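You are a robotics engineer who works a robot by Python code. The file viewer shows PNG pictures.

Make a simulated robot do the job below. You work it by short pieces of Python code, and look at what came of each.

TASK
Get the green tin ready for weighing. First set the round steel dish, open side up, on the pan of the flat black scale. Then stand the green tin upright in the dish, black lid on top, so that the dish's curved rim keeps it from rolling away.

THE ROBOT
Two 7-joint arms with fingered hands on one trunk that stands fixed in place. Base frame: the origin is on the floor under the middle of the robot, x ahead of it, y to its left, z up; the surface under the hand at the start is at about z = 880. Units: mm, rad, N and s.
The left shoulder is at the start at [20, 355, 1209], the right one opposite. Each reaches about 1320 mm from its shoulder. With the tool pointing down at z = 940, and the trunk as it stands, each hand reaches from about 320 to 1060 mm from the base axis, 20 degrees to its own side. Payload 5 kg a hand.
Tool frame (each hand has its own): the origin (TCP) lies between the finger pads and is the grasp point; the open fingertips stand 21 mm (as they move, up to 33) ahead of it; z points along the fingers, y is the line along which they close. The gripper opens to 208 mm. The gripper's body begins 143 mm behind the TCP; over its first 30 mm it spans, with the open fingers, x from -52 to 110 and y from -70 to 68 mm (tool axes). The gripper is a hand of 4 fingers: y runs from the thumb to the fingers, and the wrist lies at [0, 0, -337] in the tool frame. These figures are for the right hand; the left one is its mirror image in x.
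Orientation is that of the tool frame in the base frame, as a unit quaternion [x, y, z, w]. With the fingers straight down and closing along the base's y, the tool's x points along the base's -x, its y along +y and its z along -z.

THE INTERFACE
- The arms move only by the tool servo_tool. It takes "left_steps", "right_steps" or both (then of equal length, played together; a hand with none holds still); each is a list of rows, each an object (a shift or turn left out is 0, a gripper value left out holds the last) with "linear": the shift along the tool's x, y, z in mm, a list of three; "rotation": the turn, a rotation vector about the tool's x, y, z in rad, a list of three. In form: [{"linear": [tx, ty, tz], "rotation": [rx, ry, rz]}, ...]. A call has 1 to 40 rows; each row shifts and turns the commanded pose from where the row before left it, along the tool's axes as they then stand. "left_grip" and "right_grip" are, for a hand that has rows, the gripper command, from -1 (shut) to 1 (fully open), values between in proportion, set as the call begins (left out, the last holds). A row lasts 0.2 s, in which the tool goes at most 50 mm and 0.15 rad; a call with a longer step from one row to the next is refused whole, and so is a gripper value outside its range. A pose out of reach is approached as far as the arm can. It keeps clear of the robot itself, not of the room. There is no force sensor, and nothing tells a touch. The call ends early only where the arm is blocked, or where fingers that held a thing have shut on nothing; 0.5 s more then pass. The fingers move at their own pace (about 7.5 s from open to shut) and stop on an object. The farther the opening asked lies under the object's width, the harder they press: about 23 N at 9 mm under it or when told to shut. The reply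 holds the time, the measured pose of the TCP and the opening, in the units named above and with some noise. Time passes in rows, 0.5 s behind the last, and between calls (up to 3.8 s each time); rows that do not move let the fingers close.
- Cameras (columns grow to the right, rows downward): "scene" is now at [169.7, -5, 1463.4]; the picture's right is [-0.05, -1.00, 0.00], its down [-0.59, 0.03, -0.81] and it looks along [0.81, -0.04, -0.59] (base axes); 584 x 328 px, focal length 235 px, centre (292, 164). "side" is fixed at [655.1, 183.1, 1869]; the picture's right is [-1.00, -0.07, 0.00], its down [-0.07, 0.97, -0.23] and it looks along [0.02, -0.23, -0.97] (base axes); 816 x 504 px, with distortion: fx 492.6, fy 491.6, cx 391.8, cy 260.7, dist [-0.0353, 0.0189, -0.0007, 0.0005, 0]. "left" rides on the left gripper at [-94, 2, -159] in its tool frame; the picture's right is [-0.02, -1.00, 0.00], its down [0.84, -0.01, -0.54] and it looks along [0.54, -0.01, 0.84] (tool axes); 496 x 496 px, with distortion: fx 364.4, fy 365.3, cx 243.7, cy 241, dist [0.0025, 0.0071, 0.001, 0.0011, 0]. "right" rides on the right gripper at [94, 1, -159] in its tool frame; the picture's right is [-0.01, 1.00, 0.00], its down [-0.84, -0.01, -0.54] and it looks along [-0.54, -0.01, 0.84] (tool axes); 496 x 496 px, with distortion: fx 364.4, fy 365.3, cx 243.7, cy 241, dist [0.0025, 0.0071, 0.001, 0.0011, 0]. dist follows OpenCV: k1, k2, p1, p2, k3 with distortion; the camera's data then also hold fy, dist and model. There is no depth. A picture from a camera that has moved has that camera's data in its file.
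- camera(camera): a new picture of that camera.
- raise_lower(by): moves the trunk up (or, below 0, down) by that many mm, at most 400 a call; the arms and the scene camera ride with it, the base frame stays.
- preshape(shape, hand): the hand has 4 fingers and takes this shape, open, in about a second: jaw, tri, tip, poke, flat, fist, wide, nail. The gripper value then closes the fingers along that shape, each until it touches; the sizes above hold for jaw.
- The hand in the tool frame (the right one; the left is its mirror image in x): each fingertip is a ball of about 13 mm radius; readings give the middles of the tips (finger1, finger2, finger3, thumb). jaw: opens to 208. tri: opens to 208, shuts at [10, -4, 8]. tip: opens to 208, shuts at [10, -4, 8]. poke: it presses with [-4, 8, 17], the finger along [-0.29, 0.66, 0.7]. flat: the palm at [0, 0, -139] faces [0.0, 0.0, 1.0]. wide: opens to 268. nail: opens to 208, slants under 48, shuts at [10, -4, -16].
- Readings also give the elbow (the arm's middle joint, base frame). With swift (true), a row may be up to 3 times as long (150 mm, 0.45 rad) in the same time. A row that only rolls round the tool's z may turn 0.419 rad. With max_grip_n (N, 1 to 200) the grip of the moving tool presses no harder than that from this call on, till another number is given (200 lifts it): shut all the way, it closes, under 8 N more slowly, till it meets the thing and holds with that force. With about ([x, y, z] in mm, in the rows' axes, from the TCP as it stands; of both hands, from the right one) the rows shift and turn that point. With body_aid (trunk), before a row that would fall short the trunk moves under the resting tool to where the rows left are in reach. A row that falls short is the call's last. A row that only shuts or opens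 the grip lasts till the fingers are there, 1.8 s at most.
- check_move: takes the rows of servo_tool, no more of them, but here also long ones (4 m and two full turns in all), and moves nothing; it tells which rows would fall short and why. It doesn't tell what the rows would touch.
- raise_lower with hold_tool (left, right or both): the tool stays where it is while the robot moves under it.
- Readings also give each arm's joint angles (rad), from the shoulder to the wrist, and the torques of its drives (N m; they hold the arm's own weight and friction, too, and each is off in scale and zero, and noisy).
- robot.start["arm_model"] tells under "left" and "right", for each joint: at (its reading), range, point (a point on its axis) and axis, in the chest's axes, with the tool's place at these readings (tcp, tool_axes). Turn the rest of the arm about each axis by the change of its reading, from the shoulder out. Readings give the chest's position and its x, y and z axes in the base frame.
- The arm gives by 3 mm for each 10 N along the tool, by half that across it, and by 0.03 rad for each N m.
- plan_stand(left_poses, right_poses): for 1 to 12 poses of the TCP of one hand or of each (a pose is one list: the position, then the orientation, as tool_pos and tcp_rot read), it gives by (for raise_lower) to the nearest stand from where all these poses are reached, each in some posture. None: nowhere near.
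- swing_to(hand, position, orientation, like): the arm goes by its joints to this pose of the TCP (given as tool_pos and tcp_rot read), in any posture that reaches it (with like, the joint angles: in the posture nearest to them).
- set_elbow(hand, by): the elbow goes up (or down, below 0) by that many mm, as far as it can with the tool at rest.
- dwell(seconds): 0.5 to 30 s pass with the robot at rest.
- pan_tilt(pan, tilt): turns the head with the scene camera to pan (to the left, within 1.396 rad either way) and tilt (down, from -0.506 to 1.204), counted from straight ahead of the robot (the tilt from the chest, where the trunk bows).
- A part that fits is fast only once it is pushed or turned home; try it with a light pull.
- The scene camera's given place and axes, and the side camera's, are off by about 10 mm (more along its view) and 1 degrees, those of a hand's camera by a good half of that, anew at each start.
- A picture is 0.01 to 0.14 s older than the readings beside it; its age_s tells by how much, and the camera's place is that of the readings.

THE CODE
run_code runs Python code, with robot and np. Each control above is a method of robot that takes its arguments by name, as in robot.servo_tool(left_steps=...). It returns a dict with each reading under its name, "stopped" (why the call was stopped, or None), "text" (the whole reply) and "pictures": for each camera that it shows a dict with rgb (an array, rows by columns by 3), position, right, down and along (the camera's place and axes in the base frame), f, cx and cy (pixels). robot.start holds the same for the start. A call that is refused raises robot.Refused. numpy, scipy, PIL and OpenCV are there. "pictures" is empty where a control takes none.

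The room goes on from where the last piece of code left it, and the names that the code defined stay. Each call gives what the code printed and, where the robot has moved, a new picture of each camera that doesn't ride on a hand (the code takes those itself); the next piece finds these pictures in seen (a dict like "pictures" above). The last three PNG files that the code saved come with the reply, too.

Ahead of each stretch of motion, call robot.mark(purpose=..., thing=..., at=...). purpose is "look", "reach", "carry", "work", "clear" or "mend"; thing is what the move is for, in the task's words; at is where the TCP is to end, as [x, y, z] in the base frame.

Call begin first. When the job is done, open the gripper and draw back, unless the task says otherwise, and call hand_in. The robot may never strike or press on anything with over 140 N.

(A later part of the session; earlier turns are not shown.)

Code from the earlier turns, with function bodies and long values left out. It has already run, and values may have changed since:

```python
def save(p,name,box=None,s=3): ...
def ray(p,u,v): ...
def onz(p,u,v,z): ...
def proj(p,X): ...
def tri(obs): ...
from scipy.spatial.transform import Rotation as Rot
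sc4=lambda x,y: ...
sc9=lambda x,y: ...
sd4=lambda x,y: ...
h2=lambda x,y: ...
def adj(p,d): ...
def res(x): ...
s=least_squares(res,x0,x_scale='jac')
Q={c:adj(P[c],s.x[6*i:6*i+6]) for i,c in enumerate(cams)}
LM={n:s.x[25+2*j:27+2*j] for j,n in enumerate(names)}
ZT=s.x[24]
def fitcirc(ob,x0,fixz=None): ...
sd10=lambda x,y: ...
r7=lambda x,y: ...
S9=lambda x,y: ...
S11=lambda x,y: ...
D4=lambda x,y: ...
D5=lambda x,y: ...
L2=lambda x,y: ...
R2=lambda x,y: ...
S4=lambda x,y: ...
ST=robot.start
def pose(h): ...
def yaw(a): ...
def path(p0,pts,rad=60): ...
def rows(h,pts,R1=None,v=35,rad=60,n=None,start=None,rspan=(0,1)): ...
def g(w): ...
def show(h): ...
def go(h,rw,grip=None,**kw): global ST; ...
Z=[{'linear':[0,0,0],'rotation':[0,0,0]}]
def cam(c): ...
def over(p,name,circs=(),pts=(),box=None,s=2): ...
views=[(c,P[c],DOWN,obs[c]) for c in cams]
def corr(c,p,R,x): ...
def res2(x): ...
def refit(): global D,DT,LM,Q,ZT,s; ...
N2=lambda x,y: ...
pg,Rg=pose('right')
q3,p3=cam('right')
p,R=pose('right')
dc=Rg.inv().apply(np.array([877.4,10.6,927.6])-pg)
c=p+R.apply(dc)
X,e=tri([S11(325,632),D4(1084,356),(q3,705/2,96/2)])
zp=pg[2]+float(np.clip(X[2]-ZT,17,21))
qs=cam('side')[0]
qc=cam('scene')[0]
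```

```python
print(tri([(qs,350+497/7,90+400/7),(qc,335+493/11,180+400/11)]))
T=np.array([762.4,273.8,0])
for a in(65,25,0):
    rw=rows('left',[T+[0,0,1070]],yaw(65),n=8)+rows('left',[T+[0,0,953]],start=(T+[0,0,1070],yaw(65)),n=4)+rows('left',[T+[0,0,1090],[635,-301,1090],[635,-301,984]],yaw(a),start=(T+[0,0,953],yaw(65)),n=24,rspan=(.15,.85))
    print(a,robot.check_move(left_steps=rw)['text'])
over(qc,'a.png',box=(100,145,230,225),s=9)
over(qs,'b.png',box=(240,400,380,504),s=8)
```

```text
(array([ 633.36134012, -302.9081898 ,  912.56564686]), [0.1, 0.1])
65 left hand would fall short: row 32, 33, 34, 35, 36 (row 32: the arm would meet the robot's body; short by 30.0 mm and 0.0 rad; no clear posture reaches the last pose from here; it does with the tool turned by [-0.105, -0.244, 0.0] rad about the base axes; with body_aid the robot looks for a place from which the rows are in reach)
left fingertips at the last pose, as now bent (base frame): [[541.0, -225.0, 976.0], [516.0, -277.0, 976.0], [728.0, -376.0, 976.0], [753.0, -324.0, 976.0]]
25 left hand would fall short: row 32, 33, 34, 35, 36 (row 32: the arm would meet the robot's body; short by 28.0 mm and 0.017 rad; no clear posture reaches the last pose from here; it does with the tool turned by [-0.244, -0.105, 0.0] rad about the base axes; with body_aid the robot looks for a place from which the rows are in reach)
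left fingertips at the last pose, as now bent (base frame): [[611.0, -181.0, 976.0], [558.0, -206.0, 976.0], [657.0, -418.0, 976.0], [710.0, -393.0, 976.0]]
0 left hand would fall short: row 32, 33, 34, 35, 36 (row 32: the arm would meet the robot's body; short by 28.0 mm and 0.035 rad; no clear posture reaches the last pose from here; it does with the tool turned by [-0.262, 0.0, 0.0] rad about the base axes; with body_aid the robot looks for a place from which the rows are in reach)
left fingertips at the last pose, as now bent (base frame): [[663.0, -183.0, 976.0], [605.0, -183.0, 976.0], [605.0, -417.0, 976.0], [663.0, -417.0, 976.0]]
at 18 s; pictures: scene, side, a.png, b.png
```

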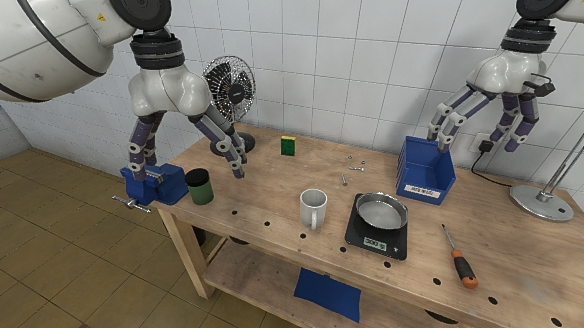

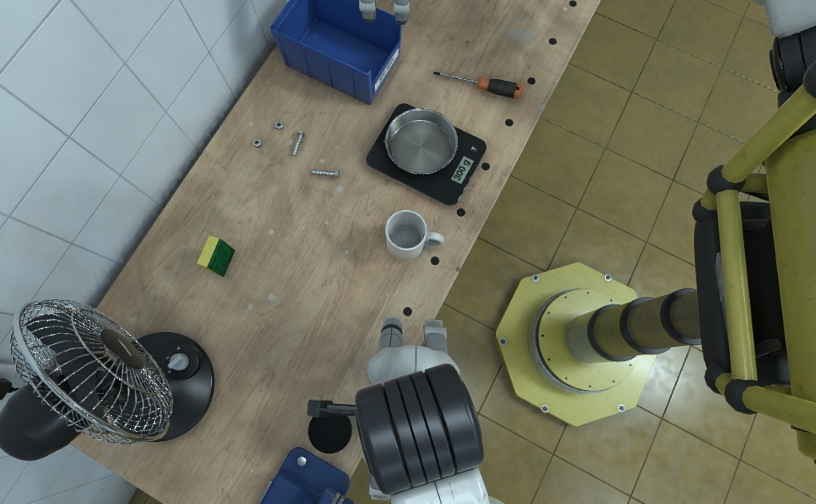

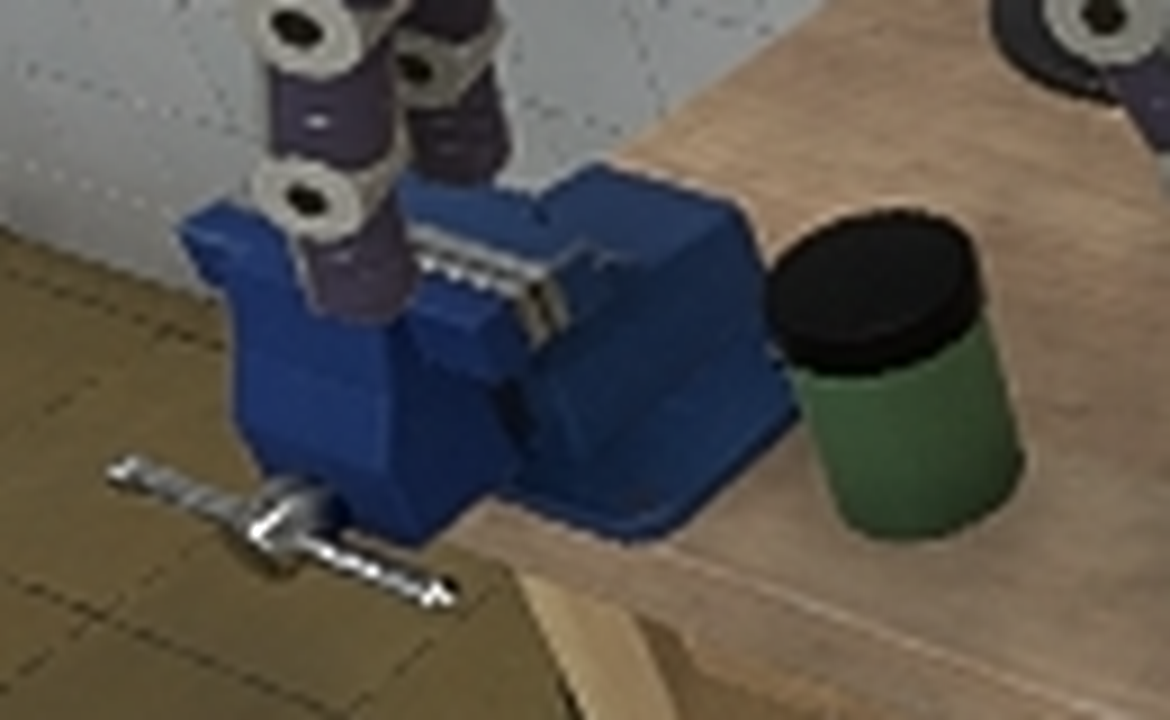

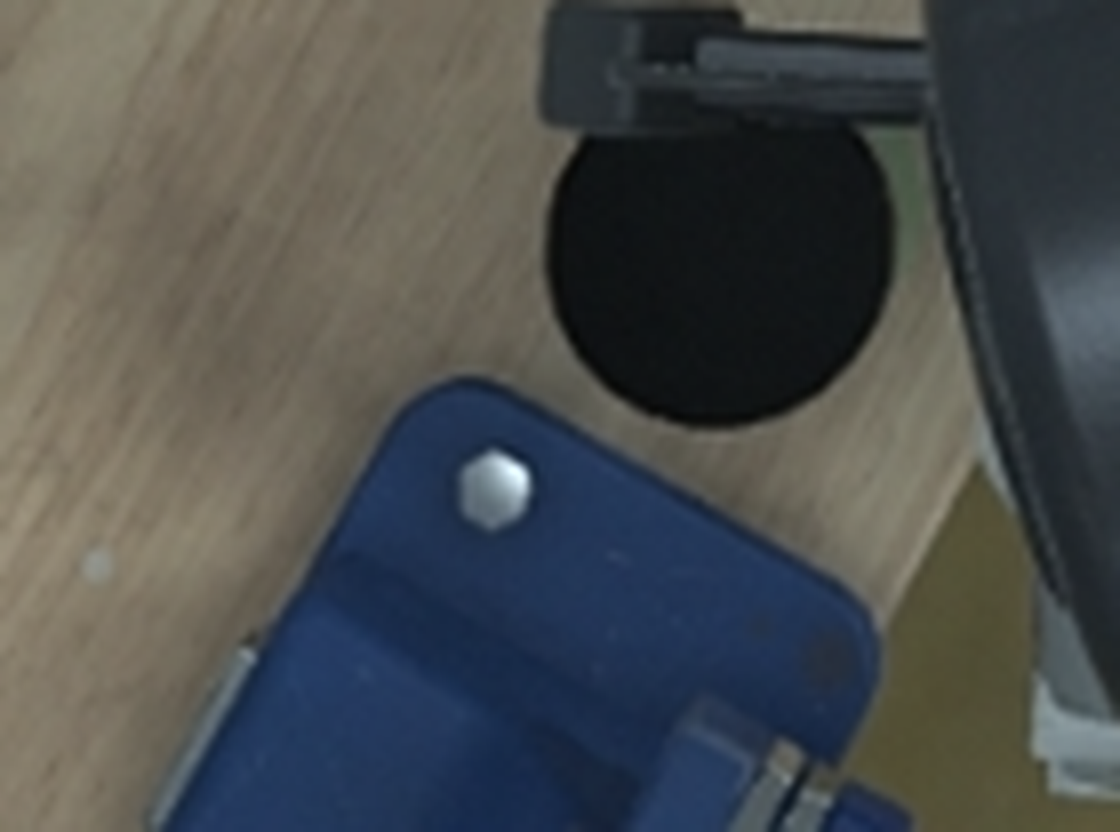

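```python
Dp=np.array([634,-302.,0])
for a in(65,25,-25):
    r=robot.plan_stand(left_poses=[list(T+[0,0,953])+list(yaw(65).as_quat()),list(Dp+[0,0,1070])+list(yaw(a).as_quat()),list(Dp+[0,0,982])+list(yaw(a).as_quat())]);print(a,r['text'][:300])
for tgt in([634,-302,982],[634,-302,1000],[634,-302,1040],[634,-302,1080],[634,-280,982],[634,-260,982],[560,-302,982],[700,-302,982],[700,-260,982],[500,-302,982]):
    for a in (25,):
        print(tgt,a,robot.check_move(left_steps=rows('left',[tgt],yaw(a),n=20))['text'].split('\n')[0])
```

```text
65 by: None
25 by: None
-25 by: None
[634, -302, 982] 25 left hand would fall short: row 18, 19, 20 (row 18: the arm would meet the robot's body; short by 5.0 mm and 0.0 rad; no clear posture reaches the last pose from here; it does with the tool turned by [-0.244, -0.105, 0.0] rad about the base axes; with body_aid the robot looks for a place from which the rows are in reach)
[634, -302, 1000] 25 left hand would fall short: row 18, 19, 20 (row 18: the arm would meet the robot's body; short by 7.0 mm and 0.0 rad; no clear posture reaches the last pose from here; it does with the tool turned by [-0.244, -0.105, 0.0] rad about the base axes; with body_aid the robot looks for a place from which the rows are in reach)
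[634, -302, 1040] 25 left hand would fall short: row 18, 19, 20 (row 18: the arm would meet the robot's body; short by 12.0 mm and 0.017 rad; no clear posture reaches the last pose from here; it does with the tool turned by [-0.244, -0.105, 0.0] rad about the base axes; with body_aid the robot looks for a place from which the rows are in reach)
[634, -302, 1080] 25 left hand would fall short: row 18, 19, 20 (row 18: the arm would meet the robot's body; short by 18.0 mm and 0.017 rad; no clear posture reaches the last pose from here; it does with the tool turned by [-0.244, -0.105, 0.0] rad about the base axes; with body_aid the robot looks for a place from which the rows are in reach)
[634, -280, 982] 25 left hand would fall short: row 20 (row 20: the arm would meet the robot's body; short by 10.0 mm and 0.0 rad; no clear posture reaches the last pose from here; it does with the tool turned by [-0.244, -0.105, 0.0] rad about the base axes; with body_aid the robot looks for a place from which the rows are in reach)
[634, -260, 982] 25 every row is in reach
[560, -302, 982] 25 left hand would fall short: row 19, 20 (row 19: the arm would meet the robot's body; short by 9.0 mm and 0.0 rad; no clear posture reaches the last pose from here; it does with the tool turned by [-0.244, -0.105, 0.0] rad about the base axes; with body_aid the robot looks for a place from which the rows are in reach)
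[700, -302, 982] 25 left hand would fall short: row 18, 19, 20 (row 18: the arm would meet the robot's body; short by 30.0 mm and 0.017 rad; no clear posture reaches the last pose from here; it does with the tool turned by [-0.244, -0.105, 0.0] rad about the base axes; with body_aid the robot looks for a place from which the rows are in reach)
[700, -260, 982] 25 left hand would fall short: row 19, 20 (row 19: the arm would meet the robot's body; short by 8.0 mm and 0.0 rad; no clear posture reaches the last pose from here; it does with the tool turned by [-0.244, -0.105, 0.0] rad about the base axes; with body_aid the robot looks for a place from which the rows are in reach)
[500, -302, 982] 25 left hand would fall short: row 20 (row 20: the arm would meet the robot's body; short by 11.0 mm and 0.0 rad; no clear posture reaches the last pose from here; it does with the tool turned by [-0.244, -0.105, 0.0] rad about the base axes; with body_aid the robot looks for a place from which the rows are in reach)
at 18 s; pictures: scene, side
```

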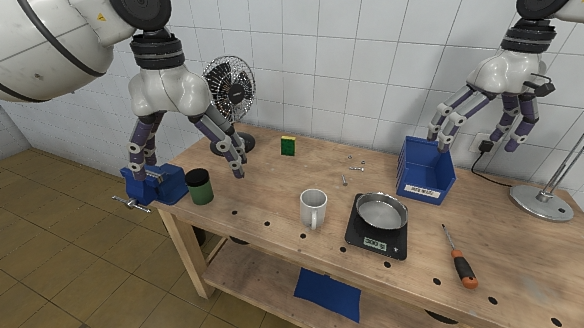

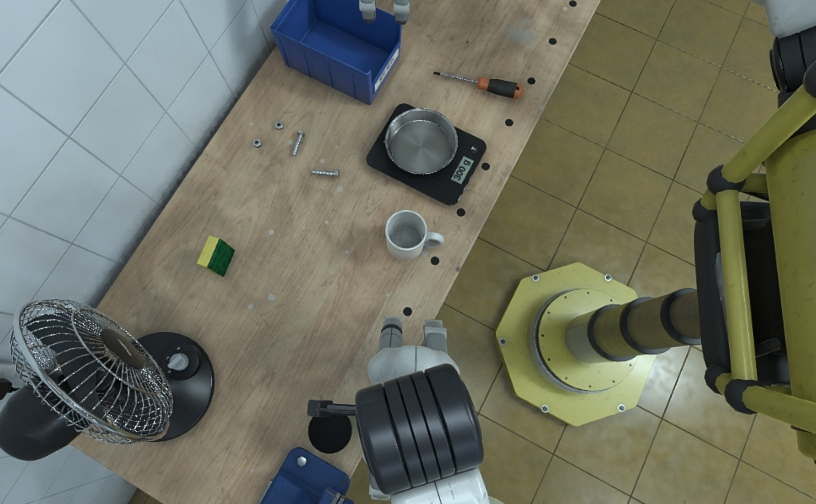

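```python
def lean(a,t,dirn=90):
    # wrist leans by t degrees toward heading a+dirn
    h=np.radians(a+dirn);ax=np.array([-np.sin(h),np.cos(h),0])
    return Rot.from_rotvec(ax*np.radians(t))*yaw(a)
for t in(8,10,12,15):
  for a in(65,45,30):
    Ra,Rb=lean(65,t),lean(a,t)
    rw=rows('left',[T+[0,0,1070]],Ra,n=6)+rows('left',[T+[0,0,958]],start=(T+[0,0,1070],Ra),n=4)+rows('left',[T+[0,0,1085],[670,-140,1085],Dp+[0,0,1060],Dp+[0,0,984]],Rb,start=(T+[0,0,958],Ra),n=30,rspan=(.15,.8))
    print(t,a,robot.check_move(left_steps=rw)['text'].split('\n')[0][:170])
# finger joint hubs in the right tool frame
pt=dict(p3);pt.update(position=np.array([94,1,-159.]),right=np.array([-.0154,.9999,-.001]),down=np.array([-.8426,-.0135,-.5383]),along=np.array([-.5383,-.0075,.8427]))
for nm,u,v,x in[('127 far-',68,570,-15),('127 far+',888,554,-15),('127 near-',25,322,43),('127 near+',972,300,43),('172 far+',961,563,-15)]:
    o,r=ray(pt,u/2,v/2);print(nm,(o+r*(x-o[0])/r[0]).round(1))
```

```text
8 65 left hand would fall short: row 37, 38, 39, 40 (row 37: the arm would meet the robot's body; short by 9.0 mm and 0.0 rad; no clear posture reaches the last pose from here
8 45 every row is in reach
8 30 every row is in reach
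10 65 every row is in reach
10 45 every row is in reach
10 30 every row is in reach
12 65 every row is in reach
12 45 every row is in reach
12 30 every row is in reach
15 65 every row is in reach
15 45 every row is in reach
15 30 every row is in reach
127 far- [ -15.  -100.   -24.4]
127 far+ [-15.   94.3 -22.3]
127 near- [ 43.  -93.8 -16.4]
127 near+ [ 43.   99.9 -12.2]
172 far+ [-15.  109.4 -25.9]
at 18 s; pictures: scene, side
```

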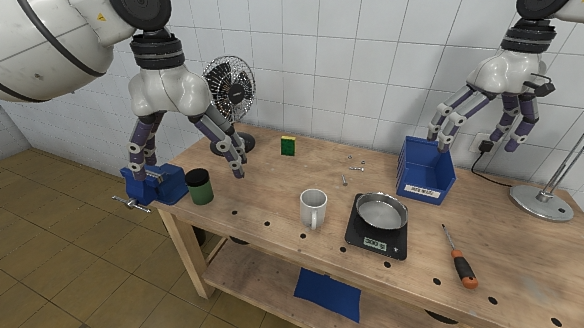

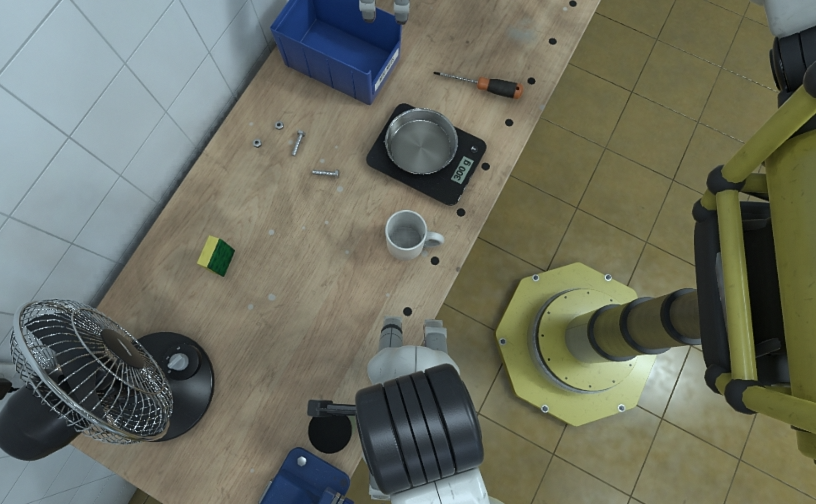

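```python
Ra=lean(65,10)
G=T+[0,0,948]-Ra.apply([0,0,8]);print(G)
robot.mark(purpose='reach',thing='green tin',at=G.round().tolist())
go('left',rows('left',[[G[0],G[1],1100],[G[0],G[1],1055]],Ra,n=17,rspan=(0,.85)),grip=g(96))
q4,p4=cam('left');p,R=pose('left');R4=R
over(q4,'a.png',[(762.4,273.8,988.1,36.9),(762.4,273.8,ZT,34.5)],[p+R.apply(ST['left_fingertips'])]+[np.r_[v,ZT] for v in LM.values()])
```

```text
[761.14097044 274.38709513 955.87846202]
stopped None t 21.6
  left tool_pos [759.8, 276.5, 1053.7]
  left tcp_rot [-0.535, 0.84, -0.074, 0.048]
  left grip_width 95.4
  left fingertips [[-29.1, 61.2, 9.1], [29.2, 61.1, 9.6], [28.7, -61.1, 8.8], [-29.5, -60.1, 7.8]]
  left joint angles [1.794, 0.721, -1.529, 1.677, -1.473, 1.59, 0.531]
  left joint torques [61.49, -2.03, 21.79, -7.33, -0.55, -1.67, -0.5]
  left elbow [415.6, 664.2, 1302.3]
at 22 s; pictures: scene, side, a.png
```

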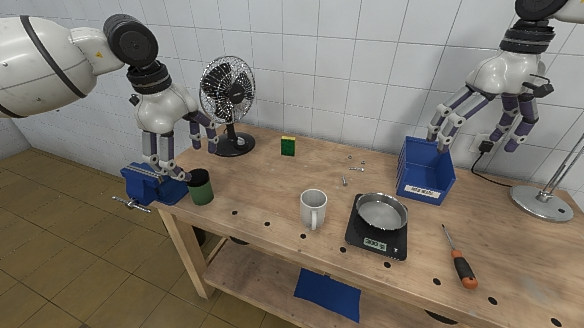

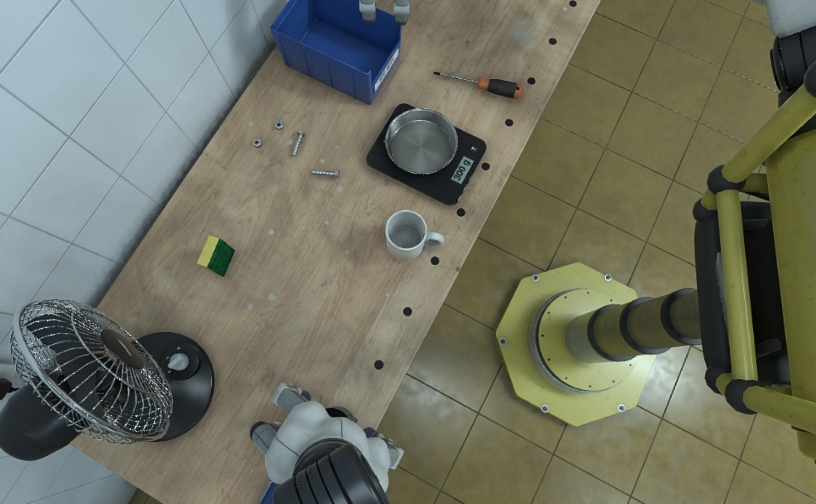

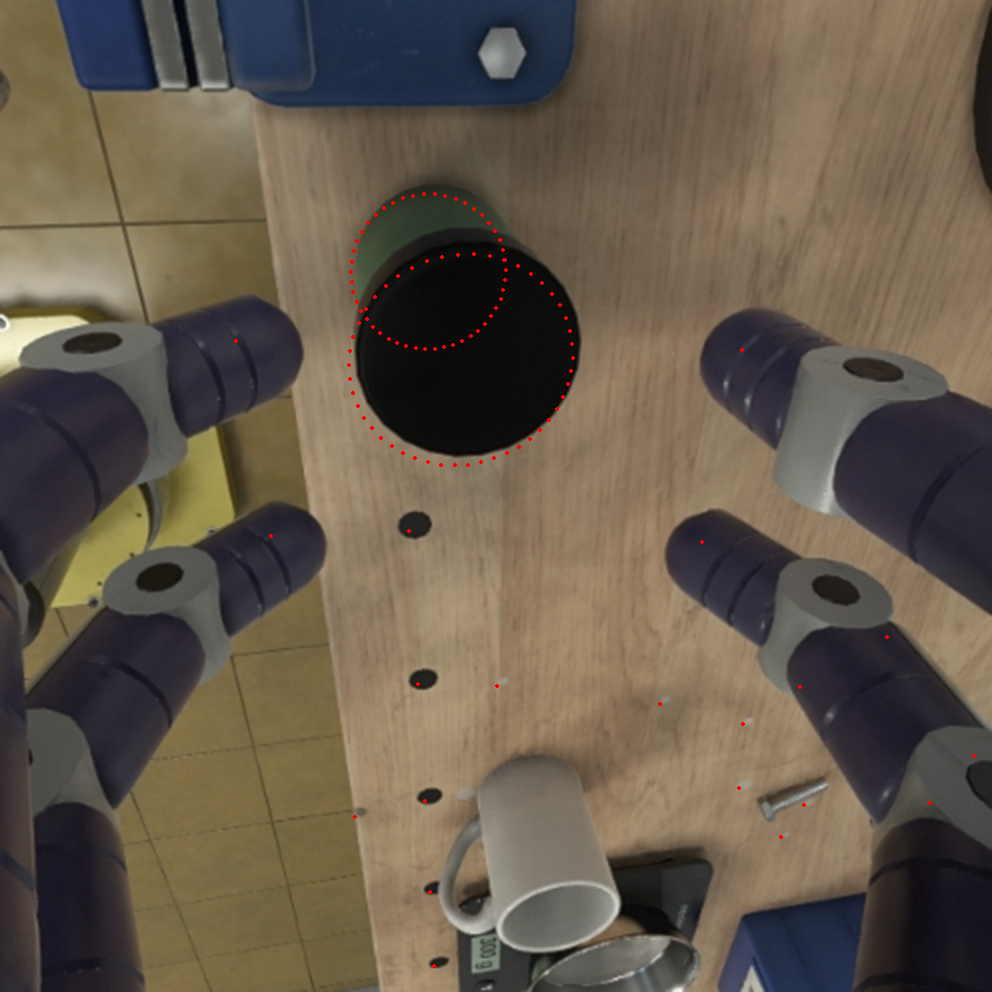

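```python
views.append(('left',p4,R4,dict(h1=h2(415,524.5),h2=h2(423,679),h3=h2(429,796),h5=h2(438,962),A=h2(501,681),B=h2(360,812),C=h2(665,699),G=h2(745,784))))
refit()
q4=corr('left',p4,R4,s.x);M2=lambda x,y:(q4,x/2,y/2)
near=[M2(*a) for a in[(356,347),(581,342),(465,456),(472,242),(390,425),(546,420),(550,270)]]
print('lid',fitcirc([D5(*a) for a in[(441,655),(548,768),(660,655),(470,730),(630,730),(462,592),(640,592)]]+[S9(*a) for a in[(270,257),(137,345),(200,272),(345,300),(220,385),(310,355)]]+[L2(*a) for a in[(335,45),(255,5),(290,35),(380,35)]]+near,[770,290,990,38]))
print(fitcirc(near,[770,290,990,38],fixz=ZT+102.5))
print('vise jaw',tri([D5(590,965),S4(125,305),M2(193,88)]),onz(*M2(85,88),1008),onz(*M2(305,88),1008))
print('dish',tri([(Q['side'],350+497/7,90+400/7),(Q['scene'],335+493/11,180+400/11)]))
over(q4,'a.png',[],[p+R.apply(ST['left_fingertips'])]+[np.r_[v,ZT] for v in LM.values()])
```

```text
15.189630494750896 884.9214544198076 [2.53440102 1.30012449 1.54585279]
[[-13.8959   3.5643   9.1199  -0.0066   0.0052   0.0033]
 [ -2.279    1.3525   4.3163   0.0009  -0.0108  -0.0037]
 [  2.7757   2.787   -0.4618   0.0063   0.0001  -0.0005]
 [  2.5136   2.0714  -2.8169   0.0126  -0.0059  -0.003 ]]
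lid (array([763.2, 277.9, 987.5,  37. ]), array([ 0.2,  1.4,  1.4,  0.1,  1.5, -0.8, -0.3,  0.4, -2.7, -0.6,  0.2,
       -0.8,  0.2, -0.1, -0.5,  0.4,  0.1,  0.2,  0.3,  0.3,  0. , -1.1,
       -0.3,  0.3]))
(array([ 763.5,  277.9, 1029.7,   36.9]), array([ 0.4,  0.1,  0.6, -0.2, -0.7, -0.3,  0. ]))
vise jaw (array([ 736.82551167,  374.94284426, 1008.39437021]), [2.2, 2.0, 4.2]) [ 713.24748805  388.30652833 1008.        ] [ 757.5710195   367.84215065 1008.        ]
dish (array([ 633.22677814, -299.18144372,  912.56234214]), [0.3, 0.3])
at 22 s; pictures: a.png
```

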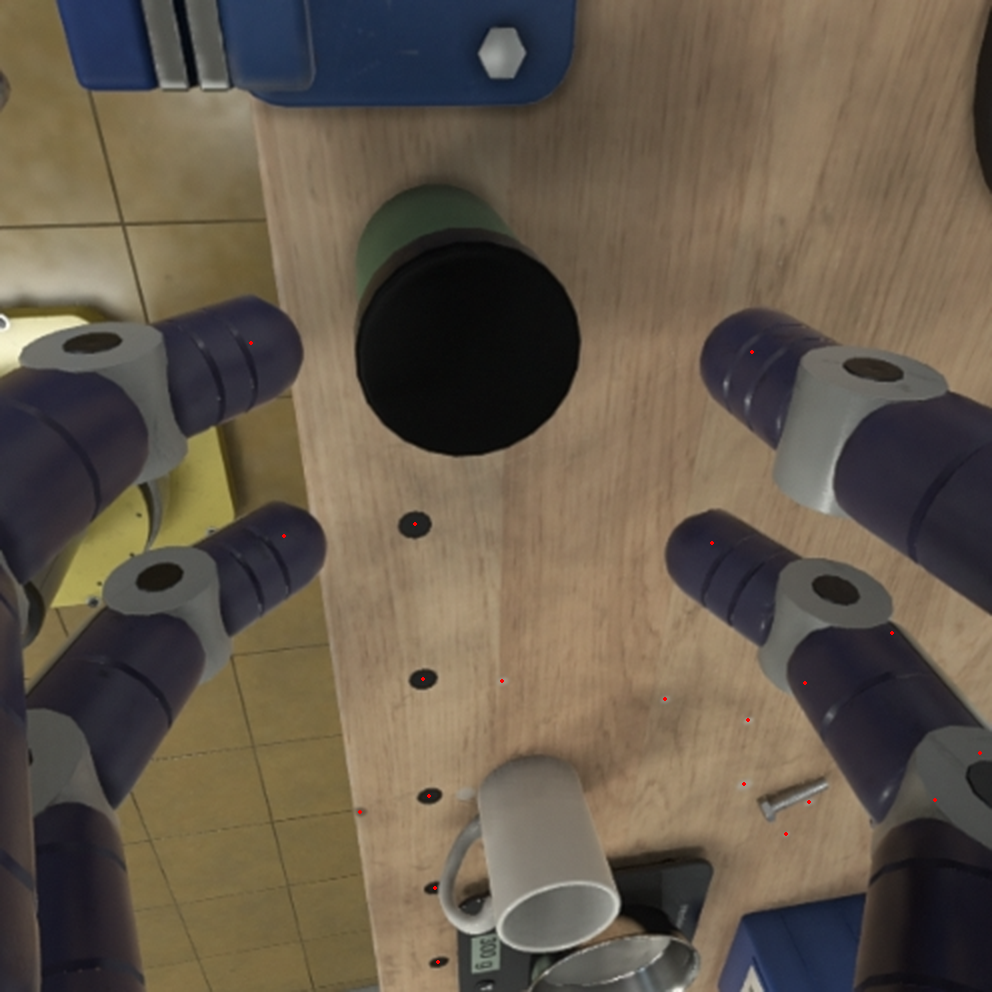

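```python
T=np.array([763.4,277.9,0]);G=T+[0,0,947]-Ra.apply([0,0,8.5])
robot.mark(purpose='reach',thing='green tin',at=G.round().tolist())
go('left',rows('left',[[G[0],G[1],1015],G],None,v=22))
q5,p5=cam('left');p,R=pose('left')
over(q5,'a.png',[(763.4,277.9,987.5,37)],[p+R.apply(ST['left_fingertips'])])
if np.linalg.norm(p-G)<4 and ST['stopped'] is None:
    go('left',Z*2,grip=-1,max_grip_n=16)
    q6,p6=cam('left');p,R=pose('left')
    over(q6,'b.png',[(763.4,277.9,987.5,37),(763.4,277.9,ZT,35)],[p+R.apply(ST['left_fingertips'])])
    over(cam('scene')[0],'c.png',box=(130,120,250,220),s=8)
```

```text
stopped None t 23.5
  left tool_pos [762.8, 277.4, 954.9]
  left tcp_rot [-0.535, 0.84, -0.074, 0.048]
  left grip_width 95.4
  left fingertips [[-29.1, 61.2, 9.1], [29.2, 61.1, 9.6], [28.7, -61.1, 8.8], [-29.5, -60.1, 7.8]]
  left joint angles [1.693, 0.742, -1.583, 1.724, -1.564, 1.478, 0.55]
  left joint torques [63.7, -1.01, 22.75, -3.82, -0.54, -2.07, -0.69]
  left elbow [418.9, 671.4, 1258.0]
stopped None t 25.9
  left tool_pos [762.5, 277.5, 954.8]
  left tcp_rot [-0.535, 0.84, -0.073, 0.047]
  left grip_width 47.7
  left fingertips [[-29.0, 36.2, 8.6], [29.0, 34.4, 7.9], [28.6, -34.7, 7.8], [-29.6, -36.9, 8.1]]
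  left joint angles [1.693, 0.74, -1.583, 1.723, -1.562, 1.48, 0.55]
  left joint torques [63.98, -0.87, 21.82, -4.59, -0.63, -1.75, -0.82]
  left elbow [418.9, 671.4, 1258.0]
at 26 s; pictures: scene, side, a.png, b.png, c.png
```

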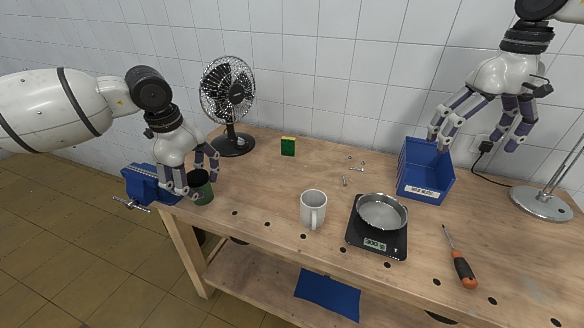

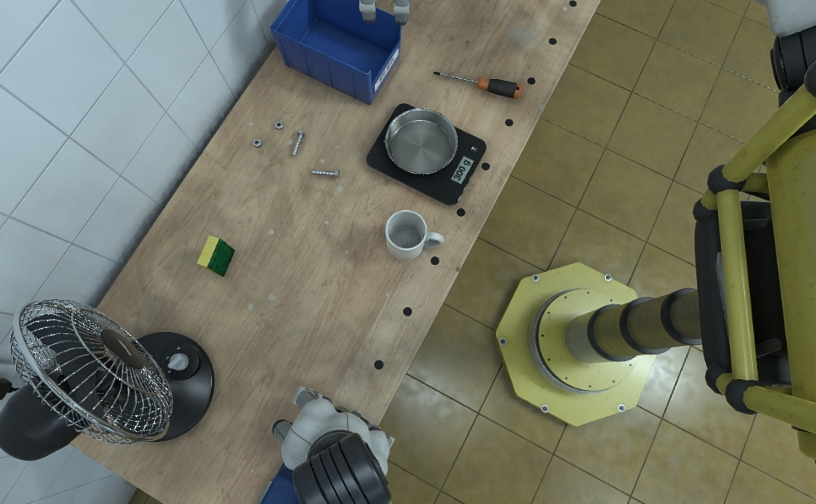

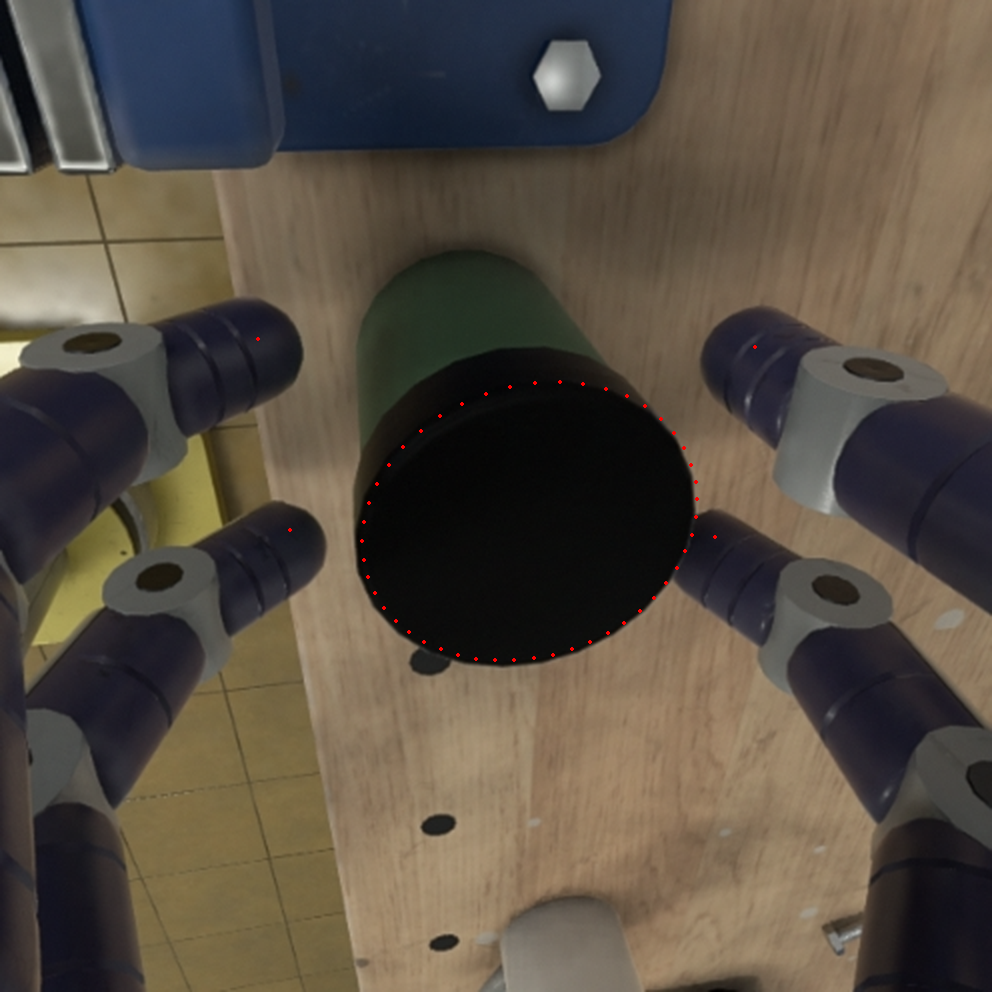

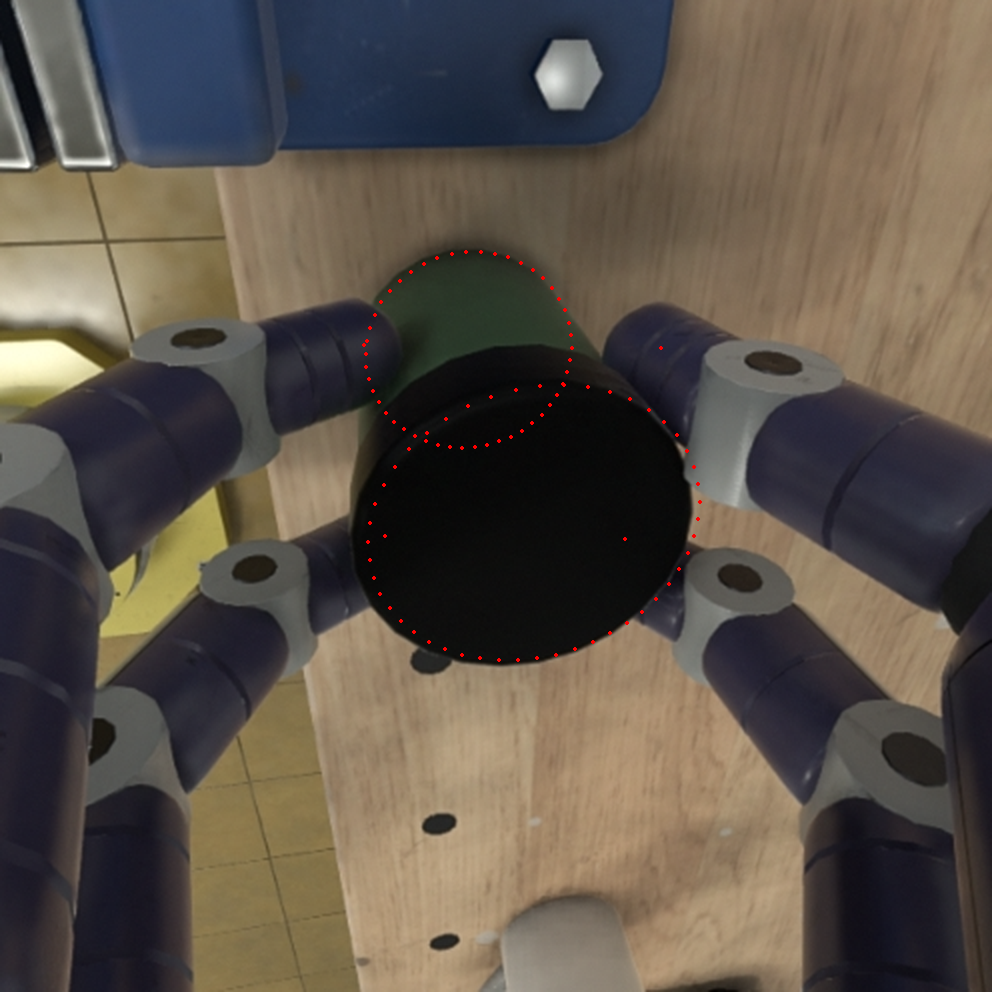

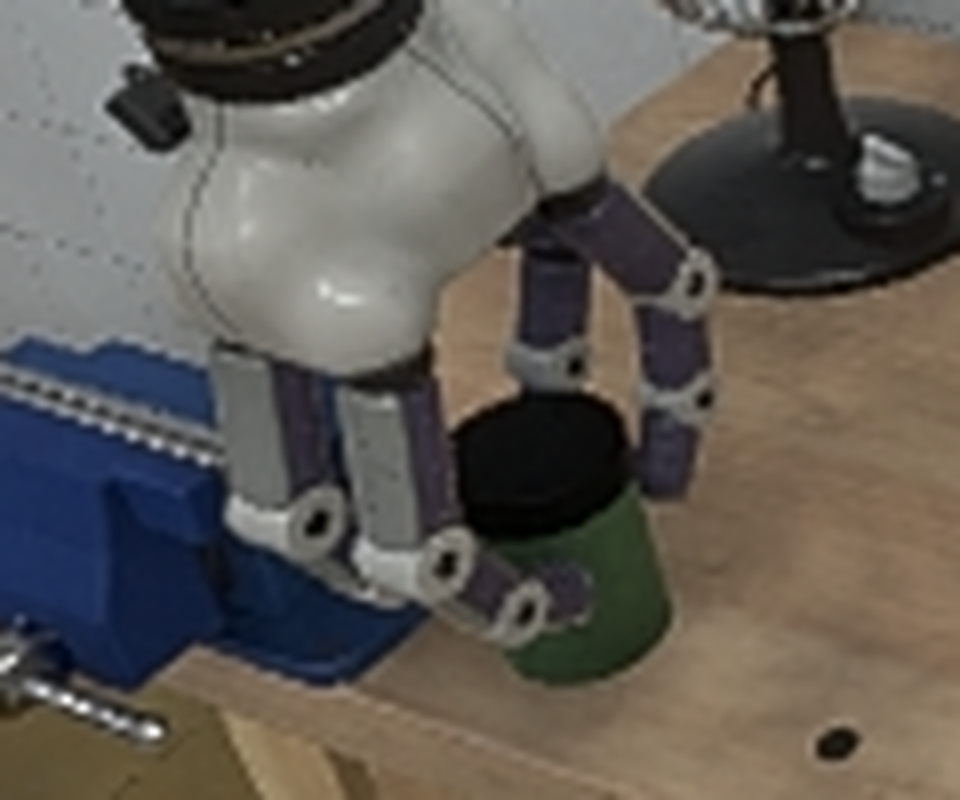

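```python
pg2,Rg2=pose('left');Rb=Rot.from_euler('z',-30,degrees=True)*Rg2
Dp=np.array([633.5,-300.,0])
rw=rows('left',[[pg2[0]-2,pg2[1]-4,1088],[660,-180,1088],Dp+[0,0,1070],Dp+[0,0,1012]],Rb,v=32,rad=60,rspan=(.2,.8))
ck=robot.check_move(left_steps=rw)['text'];print(len(rw),ck)
if ck.startswith('every'):
    robot.mark(purpose='carry',thing='green tin',at=[634,-300,985])
    go('left',rw)
    q7,p7=cam('left');p,R=pose('left')
    top=p+R.apply(Rg2.inv().apply(np.array([763,278,987.5])-pg2));bot=p+R.apply(Rg2.inv().apply(np.array([763,278,ZT])-pg2));print(top,bot)
    over(q7,'a.png',[(*top,37),(*bot,35),(634,-300,946,75)])
    over(cam('scene')[0],'b.png',[(*top,37),(*bot,35)],box=(320,140,450,270),s=7)
```

```text
26 every row is in reach
left fingertips at the last pose, as now bent (base frame): [[637.0, -255.0, 1001.0], [591.0, -290.0, 1001.0], [629.0, -345.0, 1013.0], [679.0, -313.0, 1014.0]]
stopped None t 31.6
  left tool_pos [632.5, -300.7, 1015.9]
  left tcp_rot [-0.299, 0.95, -0.085, 0.027]
  left grip_width 47.5
  left fingertips [[-29.0, 36.2, 8.6], [29.1, 31.6, 7.2], [29.2, -31.9, 8.0], [-29.6, -36.9, 8.1]]
  left joint angles [1.773, -0.218, -1.527, 1.206, -1.466, 1.482, 0.473]
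  left joint torques [64.45, 10.61, 21.4, -7.98, -0.75, -1.88, -0.6]
  left elbow [498.3, 207.8, 1308.8]
[ 633.10524908 -300.38432179 1048.60052019] [ 633.34965829 -300.80224401  946.02311713]
at 32 s; pictures: scene, side, a.png, b.png
```

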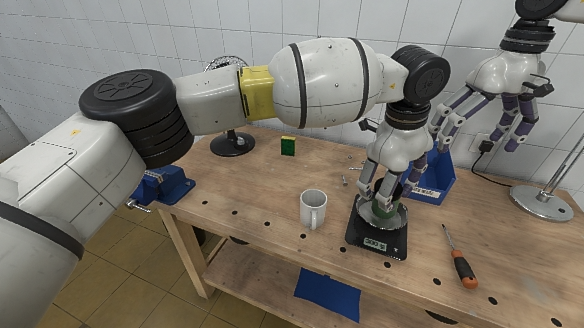

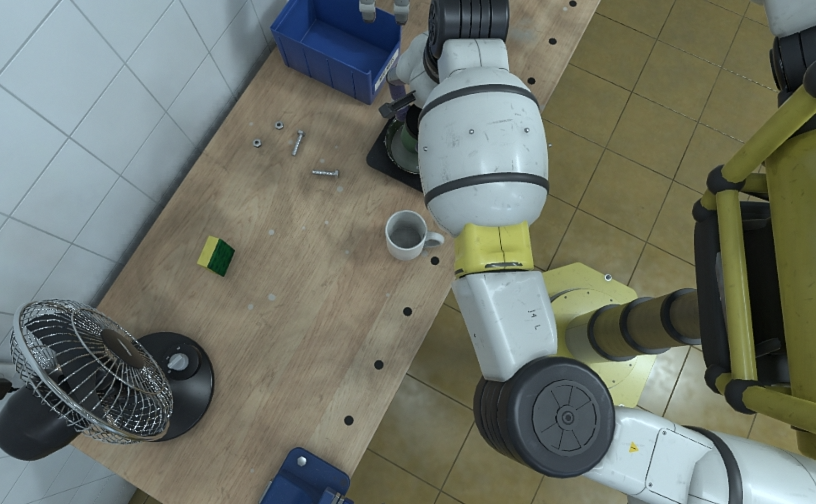

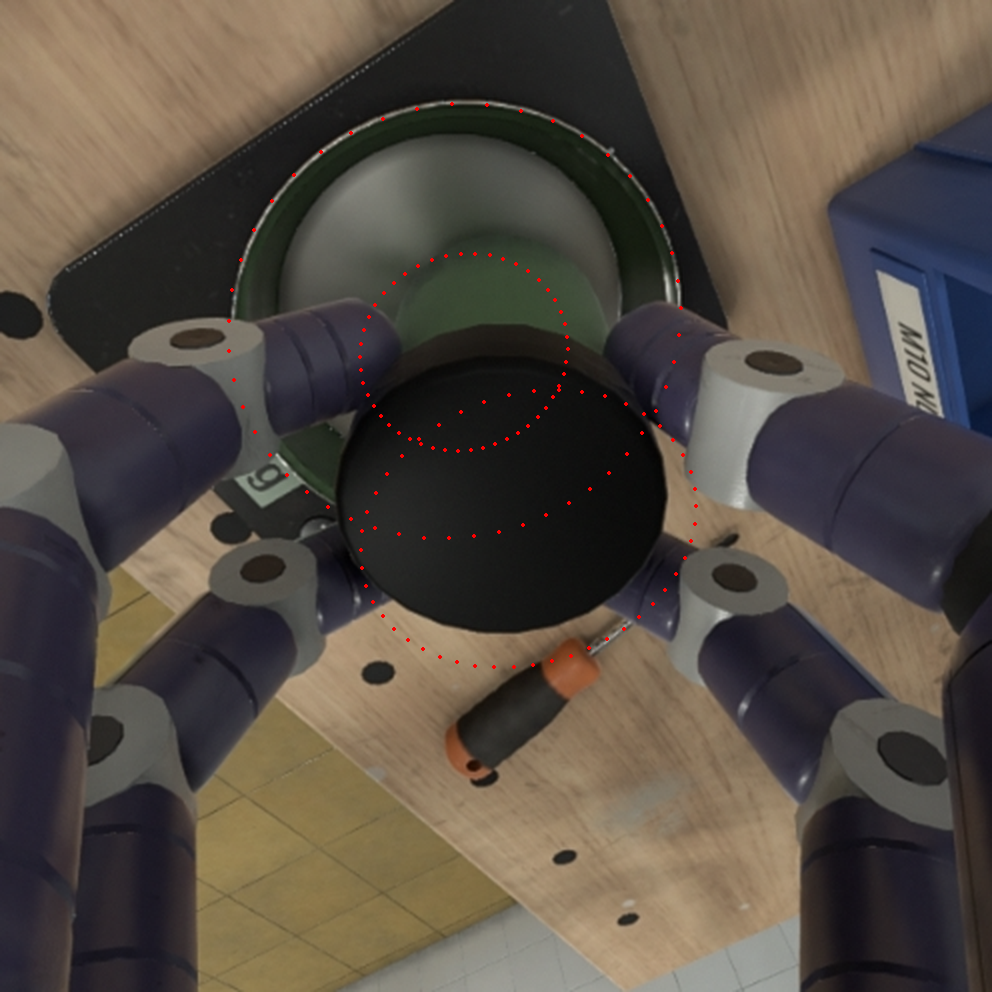

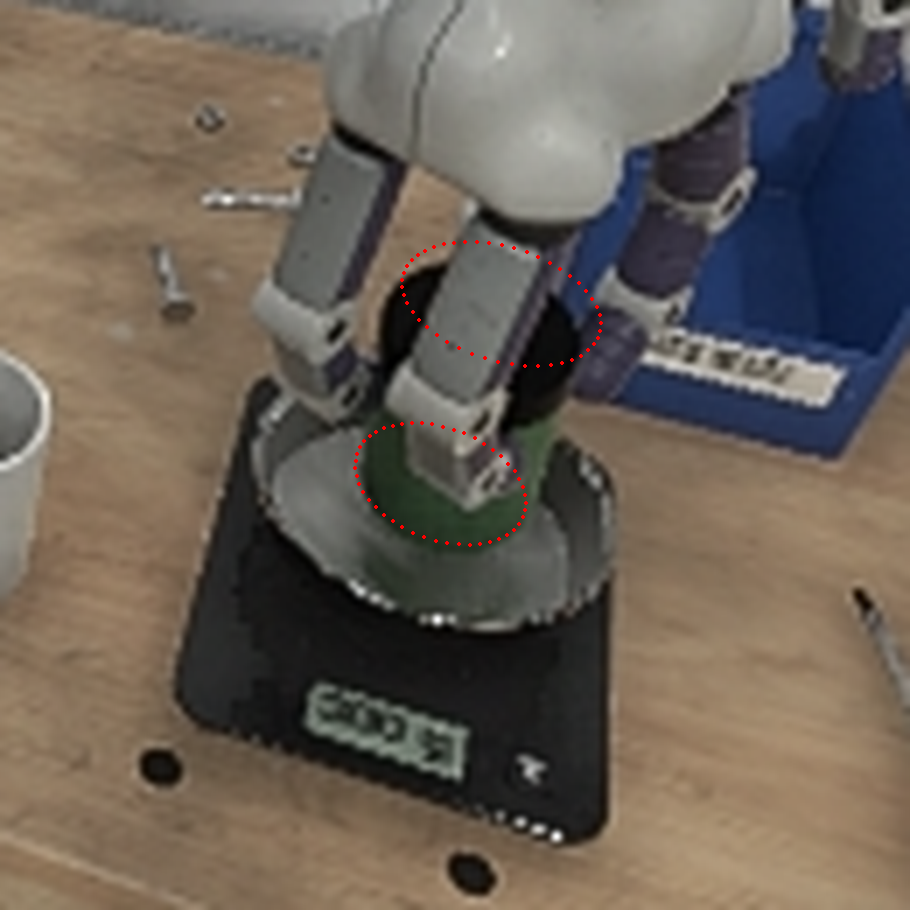

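```python
q=dict(q7);q['rgb']=(255*(np.asarray(q7['rgb'])/255.)**0.6)
over(q,'a.png',box=(150,95,350,335),s=5)
qc=cam('scene')[0];q=dict(qc);q['rgb']=(255*(np.asarray(qc['rgb'])/255.)**0.6)
over(q,'b.png',box=(355,170,415,235),s=15)
qs=cam('side')[0];q=dict(qs);q['rgb']=(255*(np.asarray(qs['rgb'])/255.)**0.6)
over(q,'c.png',box=(380,95,440,175),s=12)
```

```text
at 32 s; pictures: a.png, b.png, c.png
```

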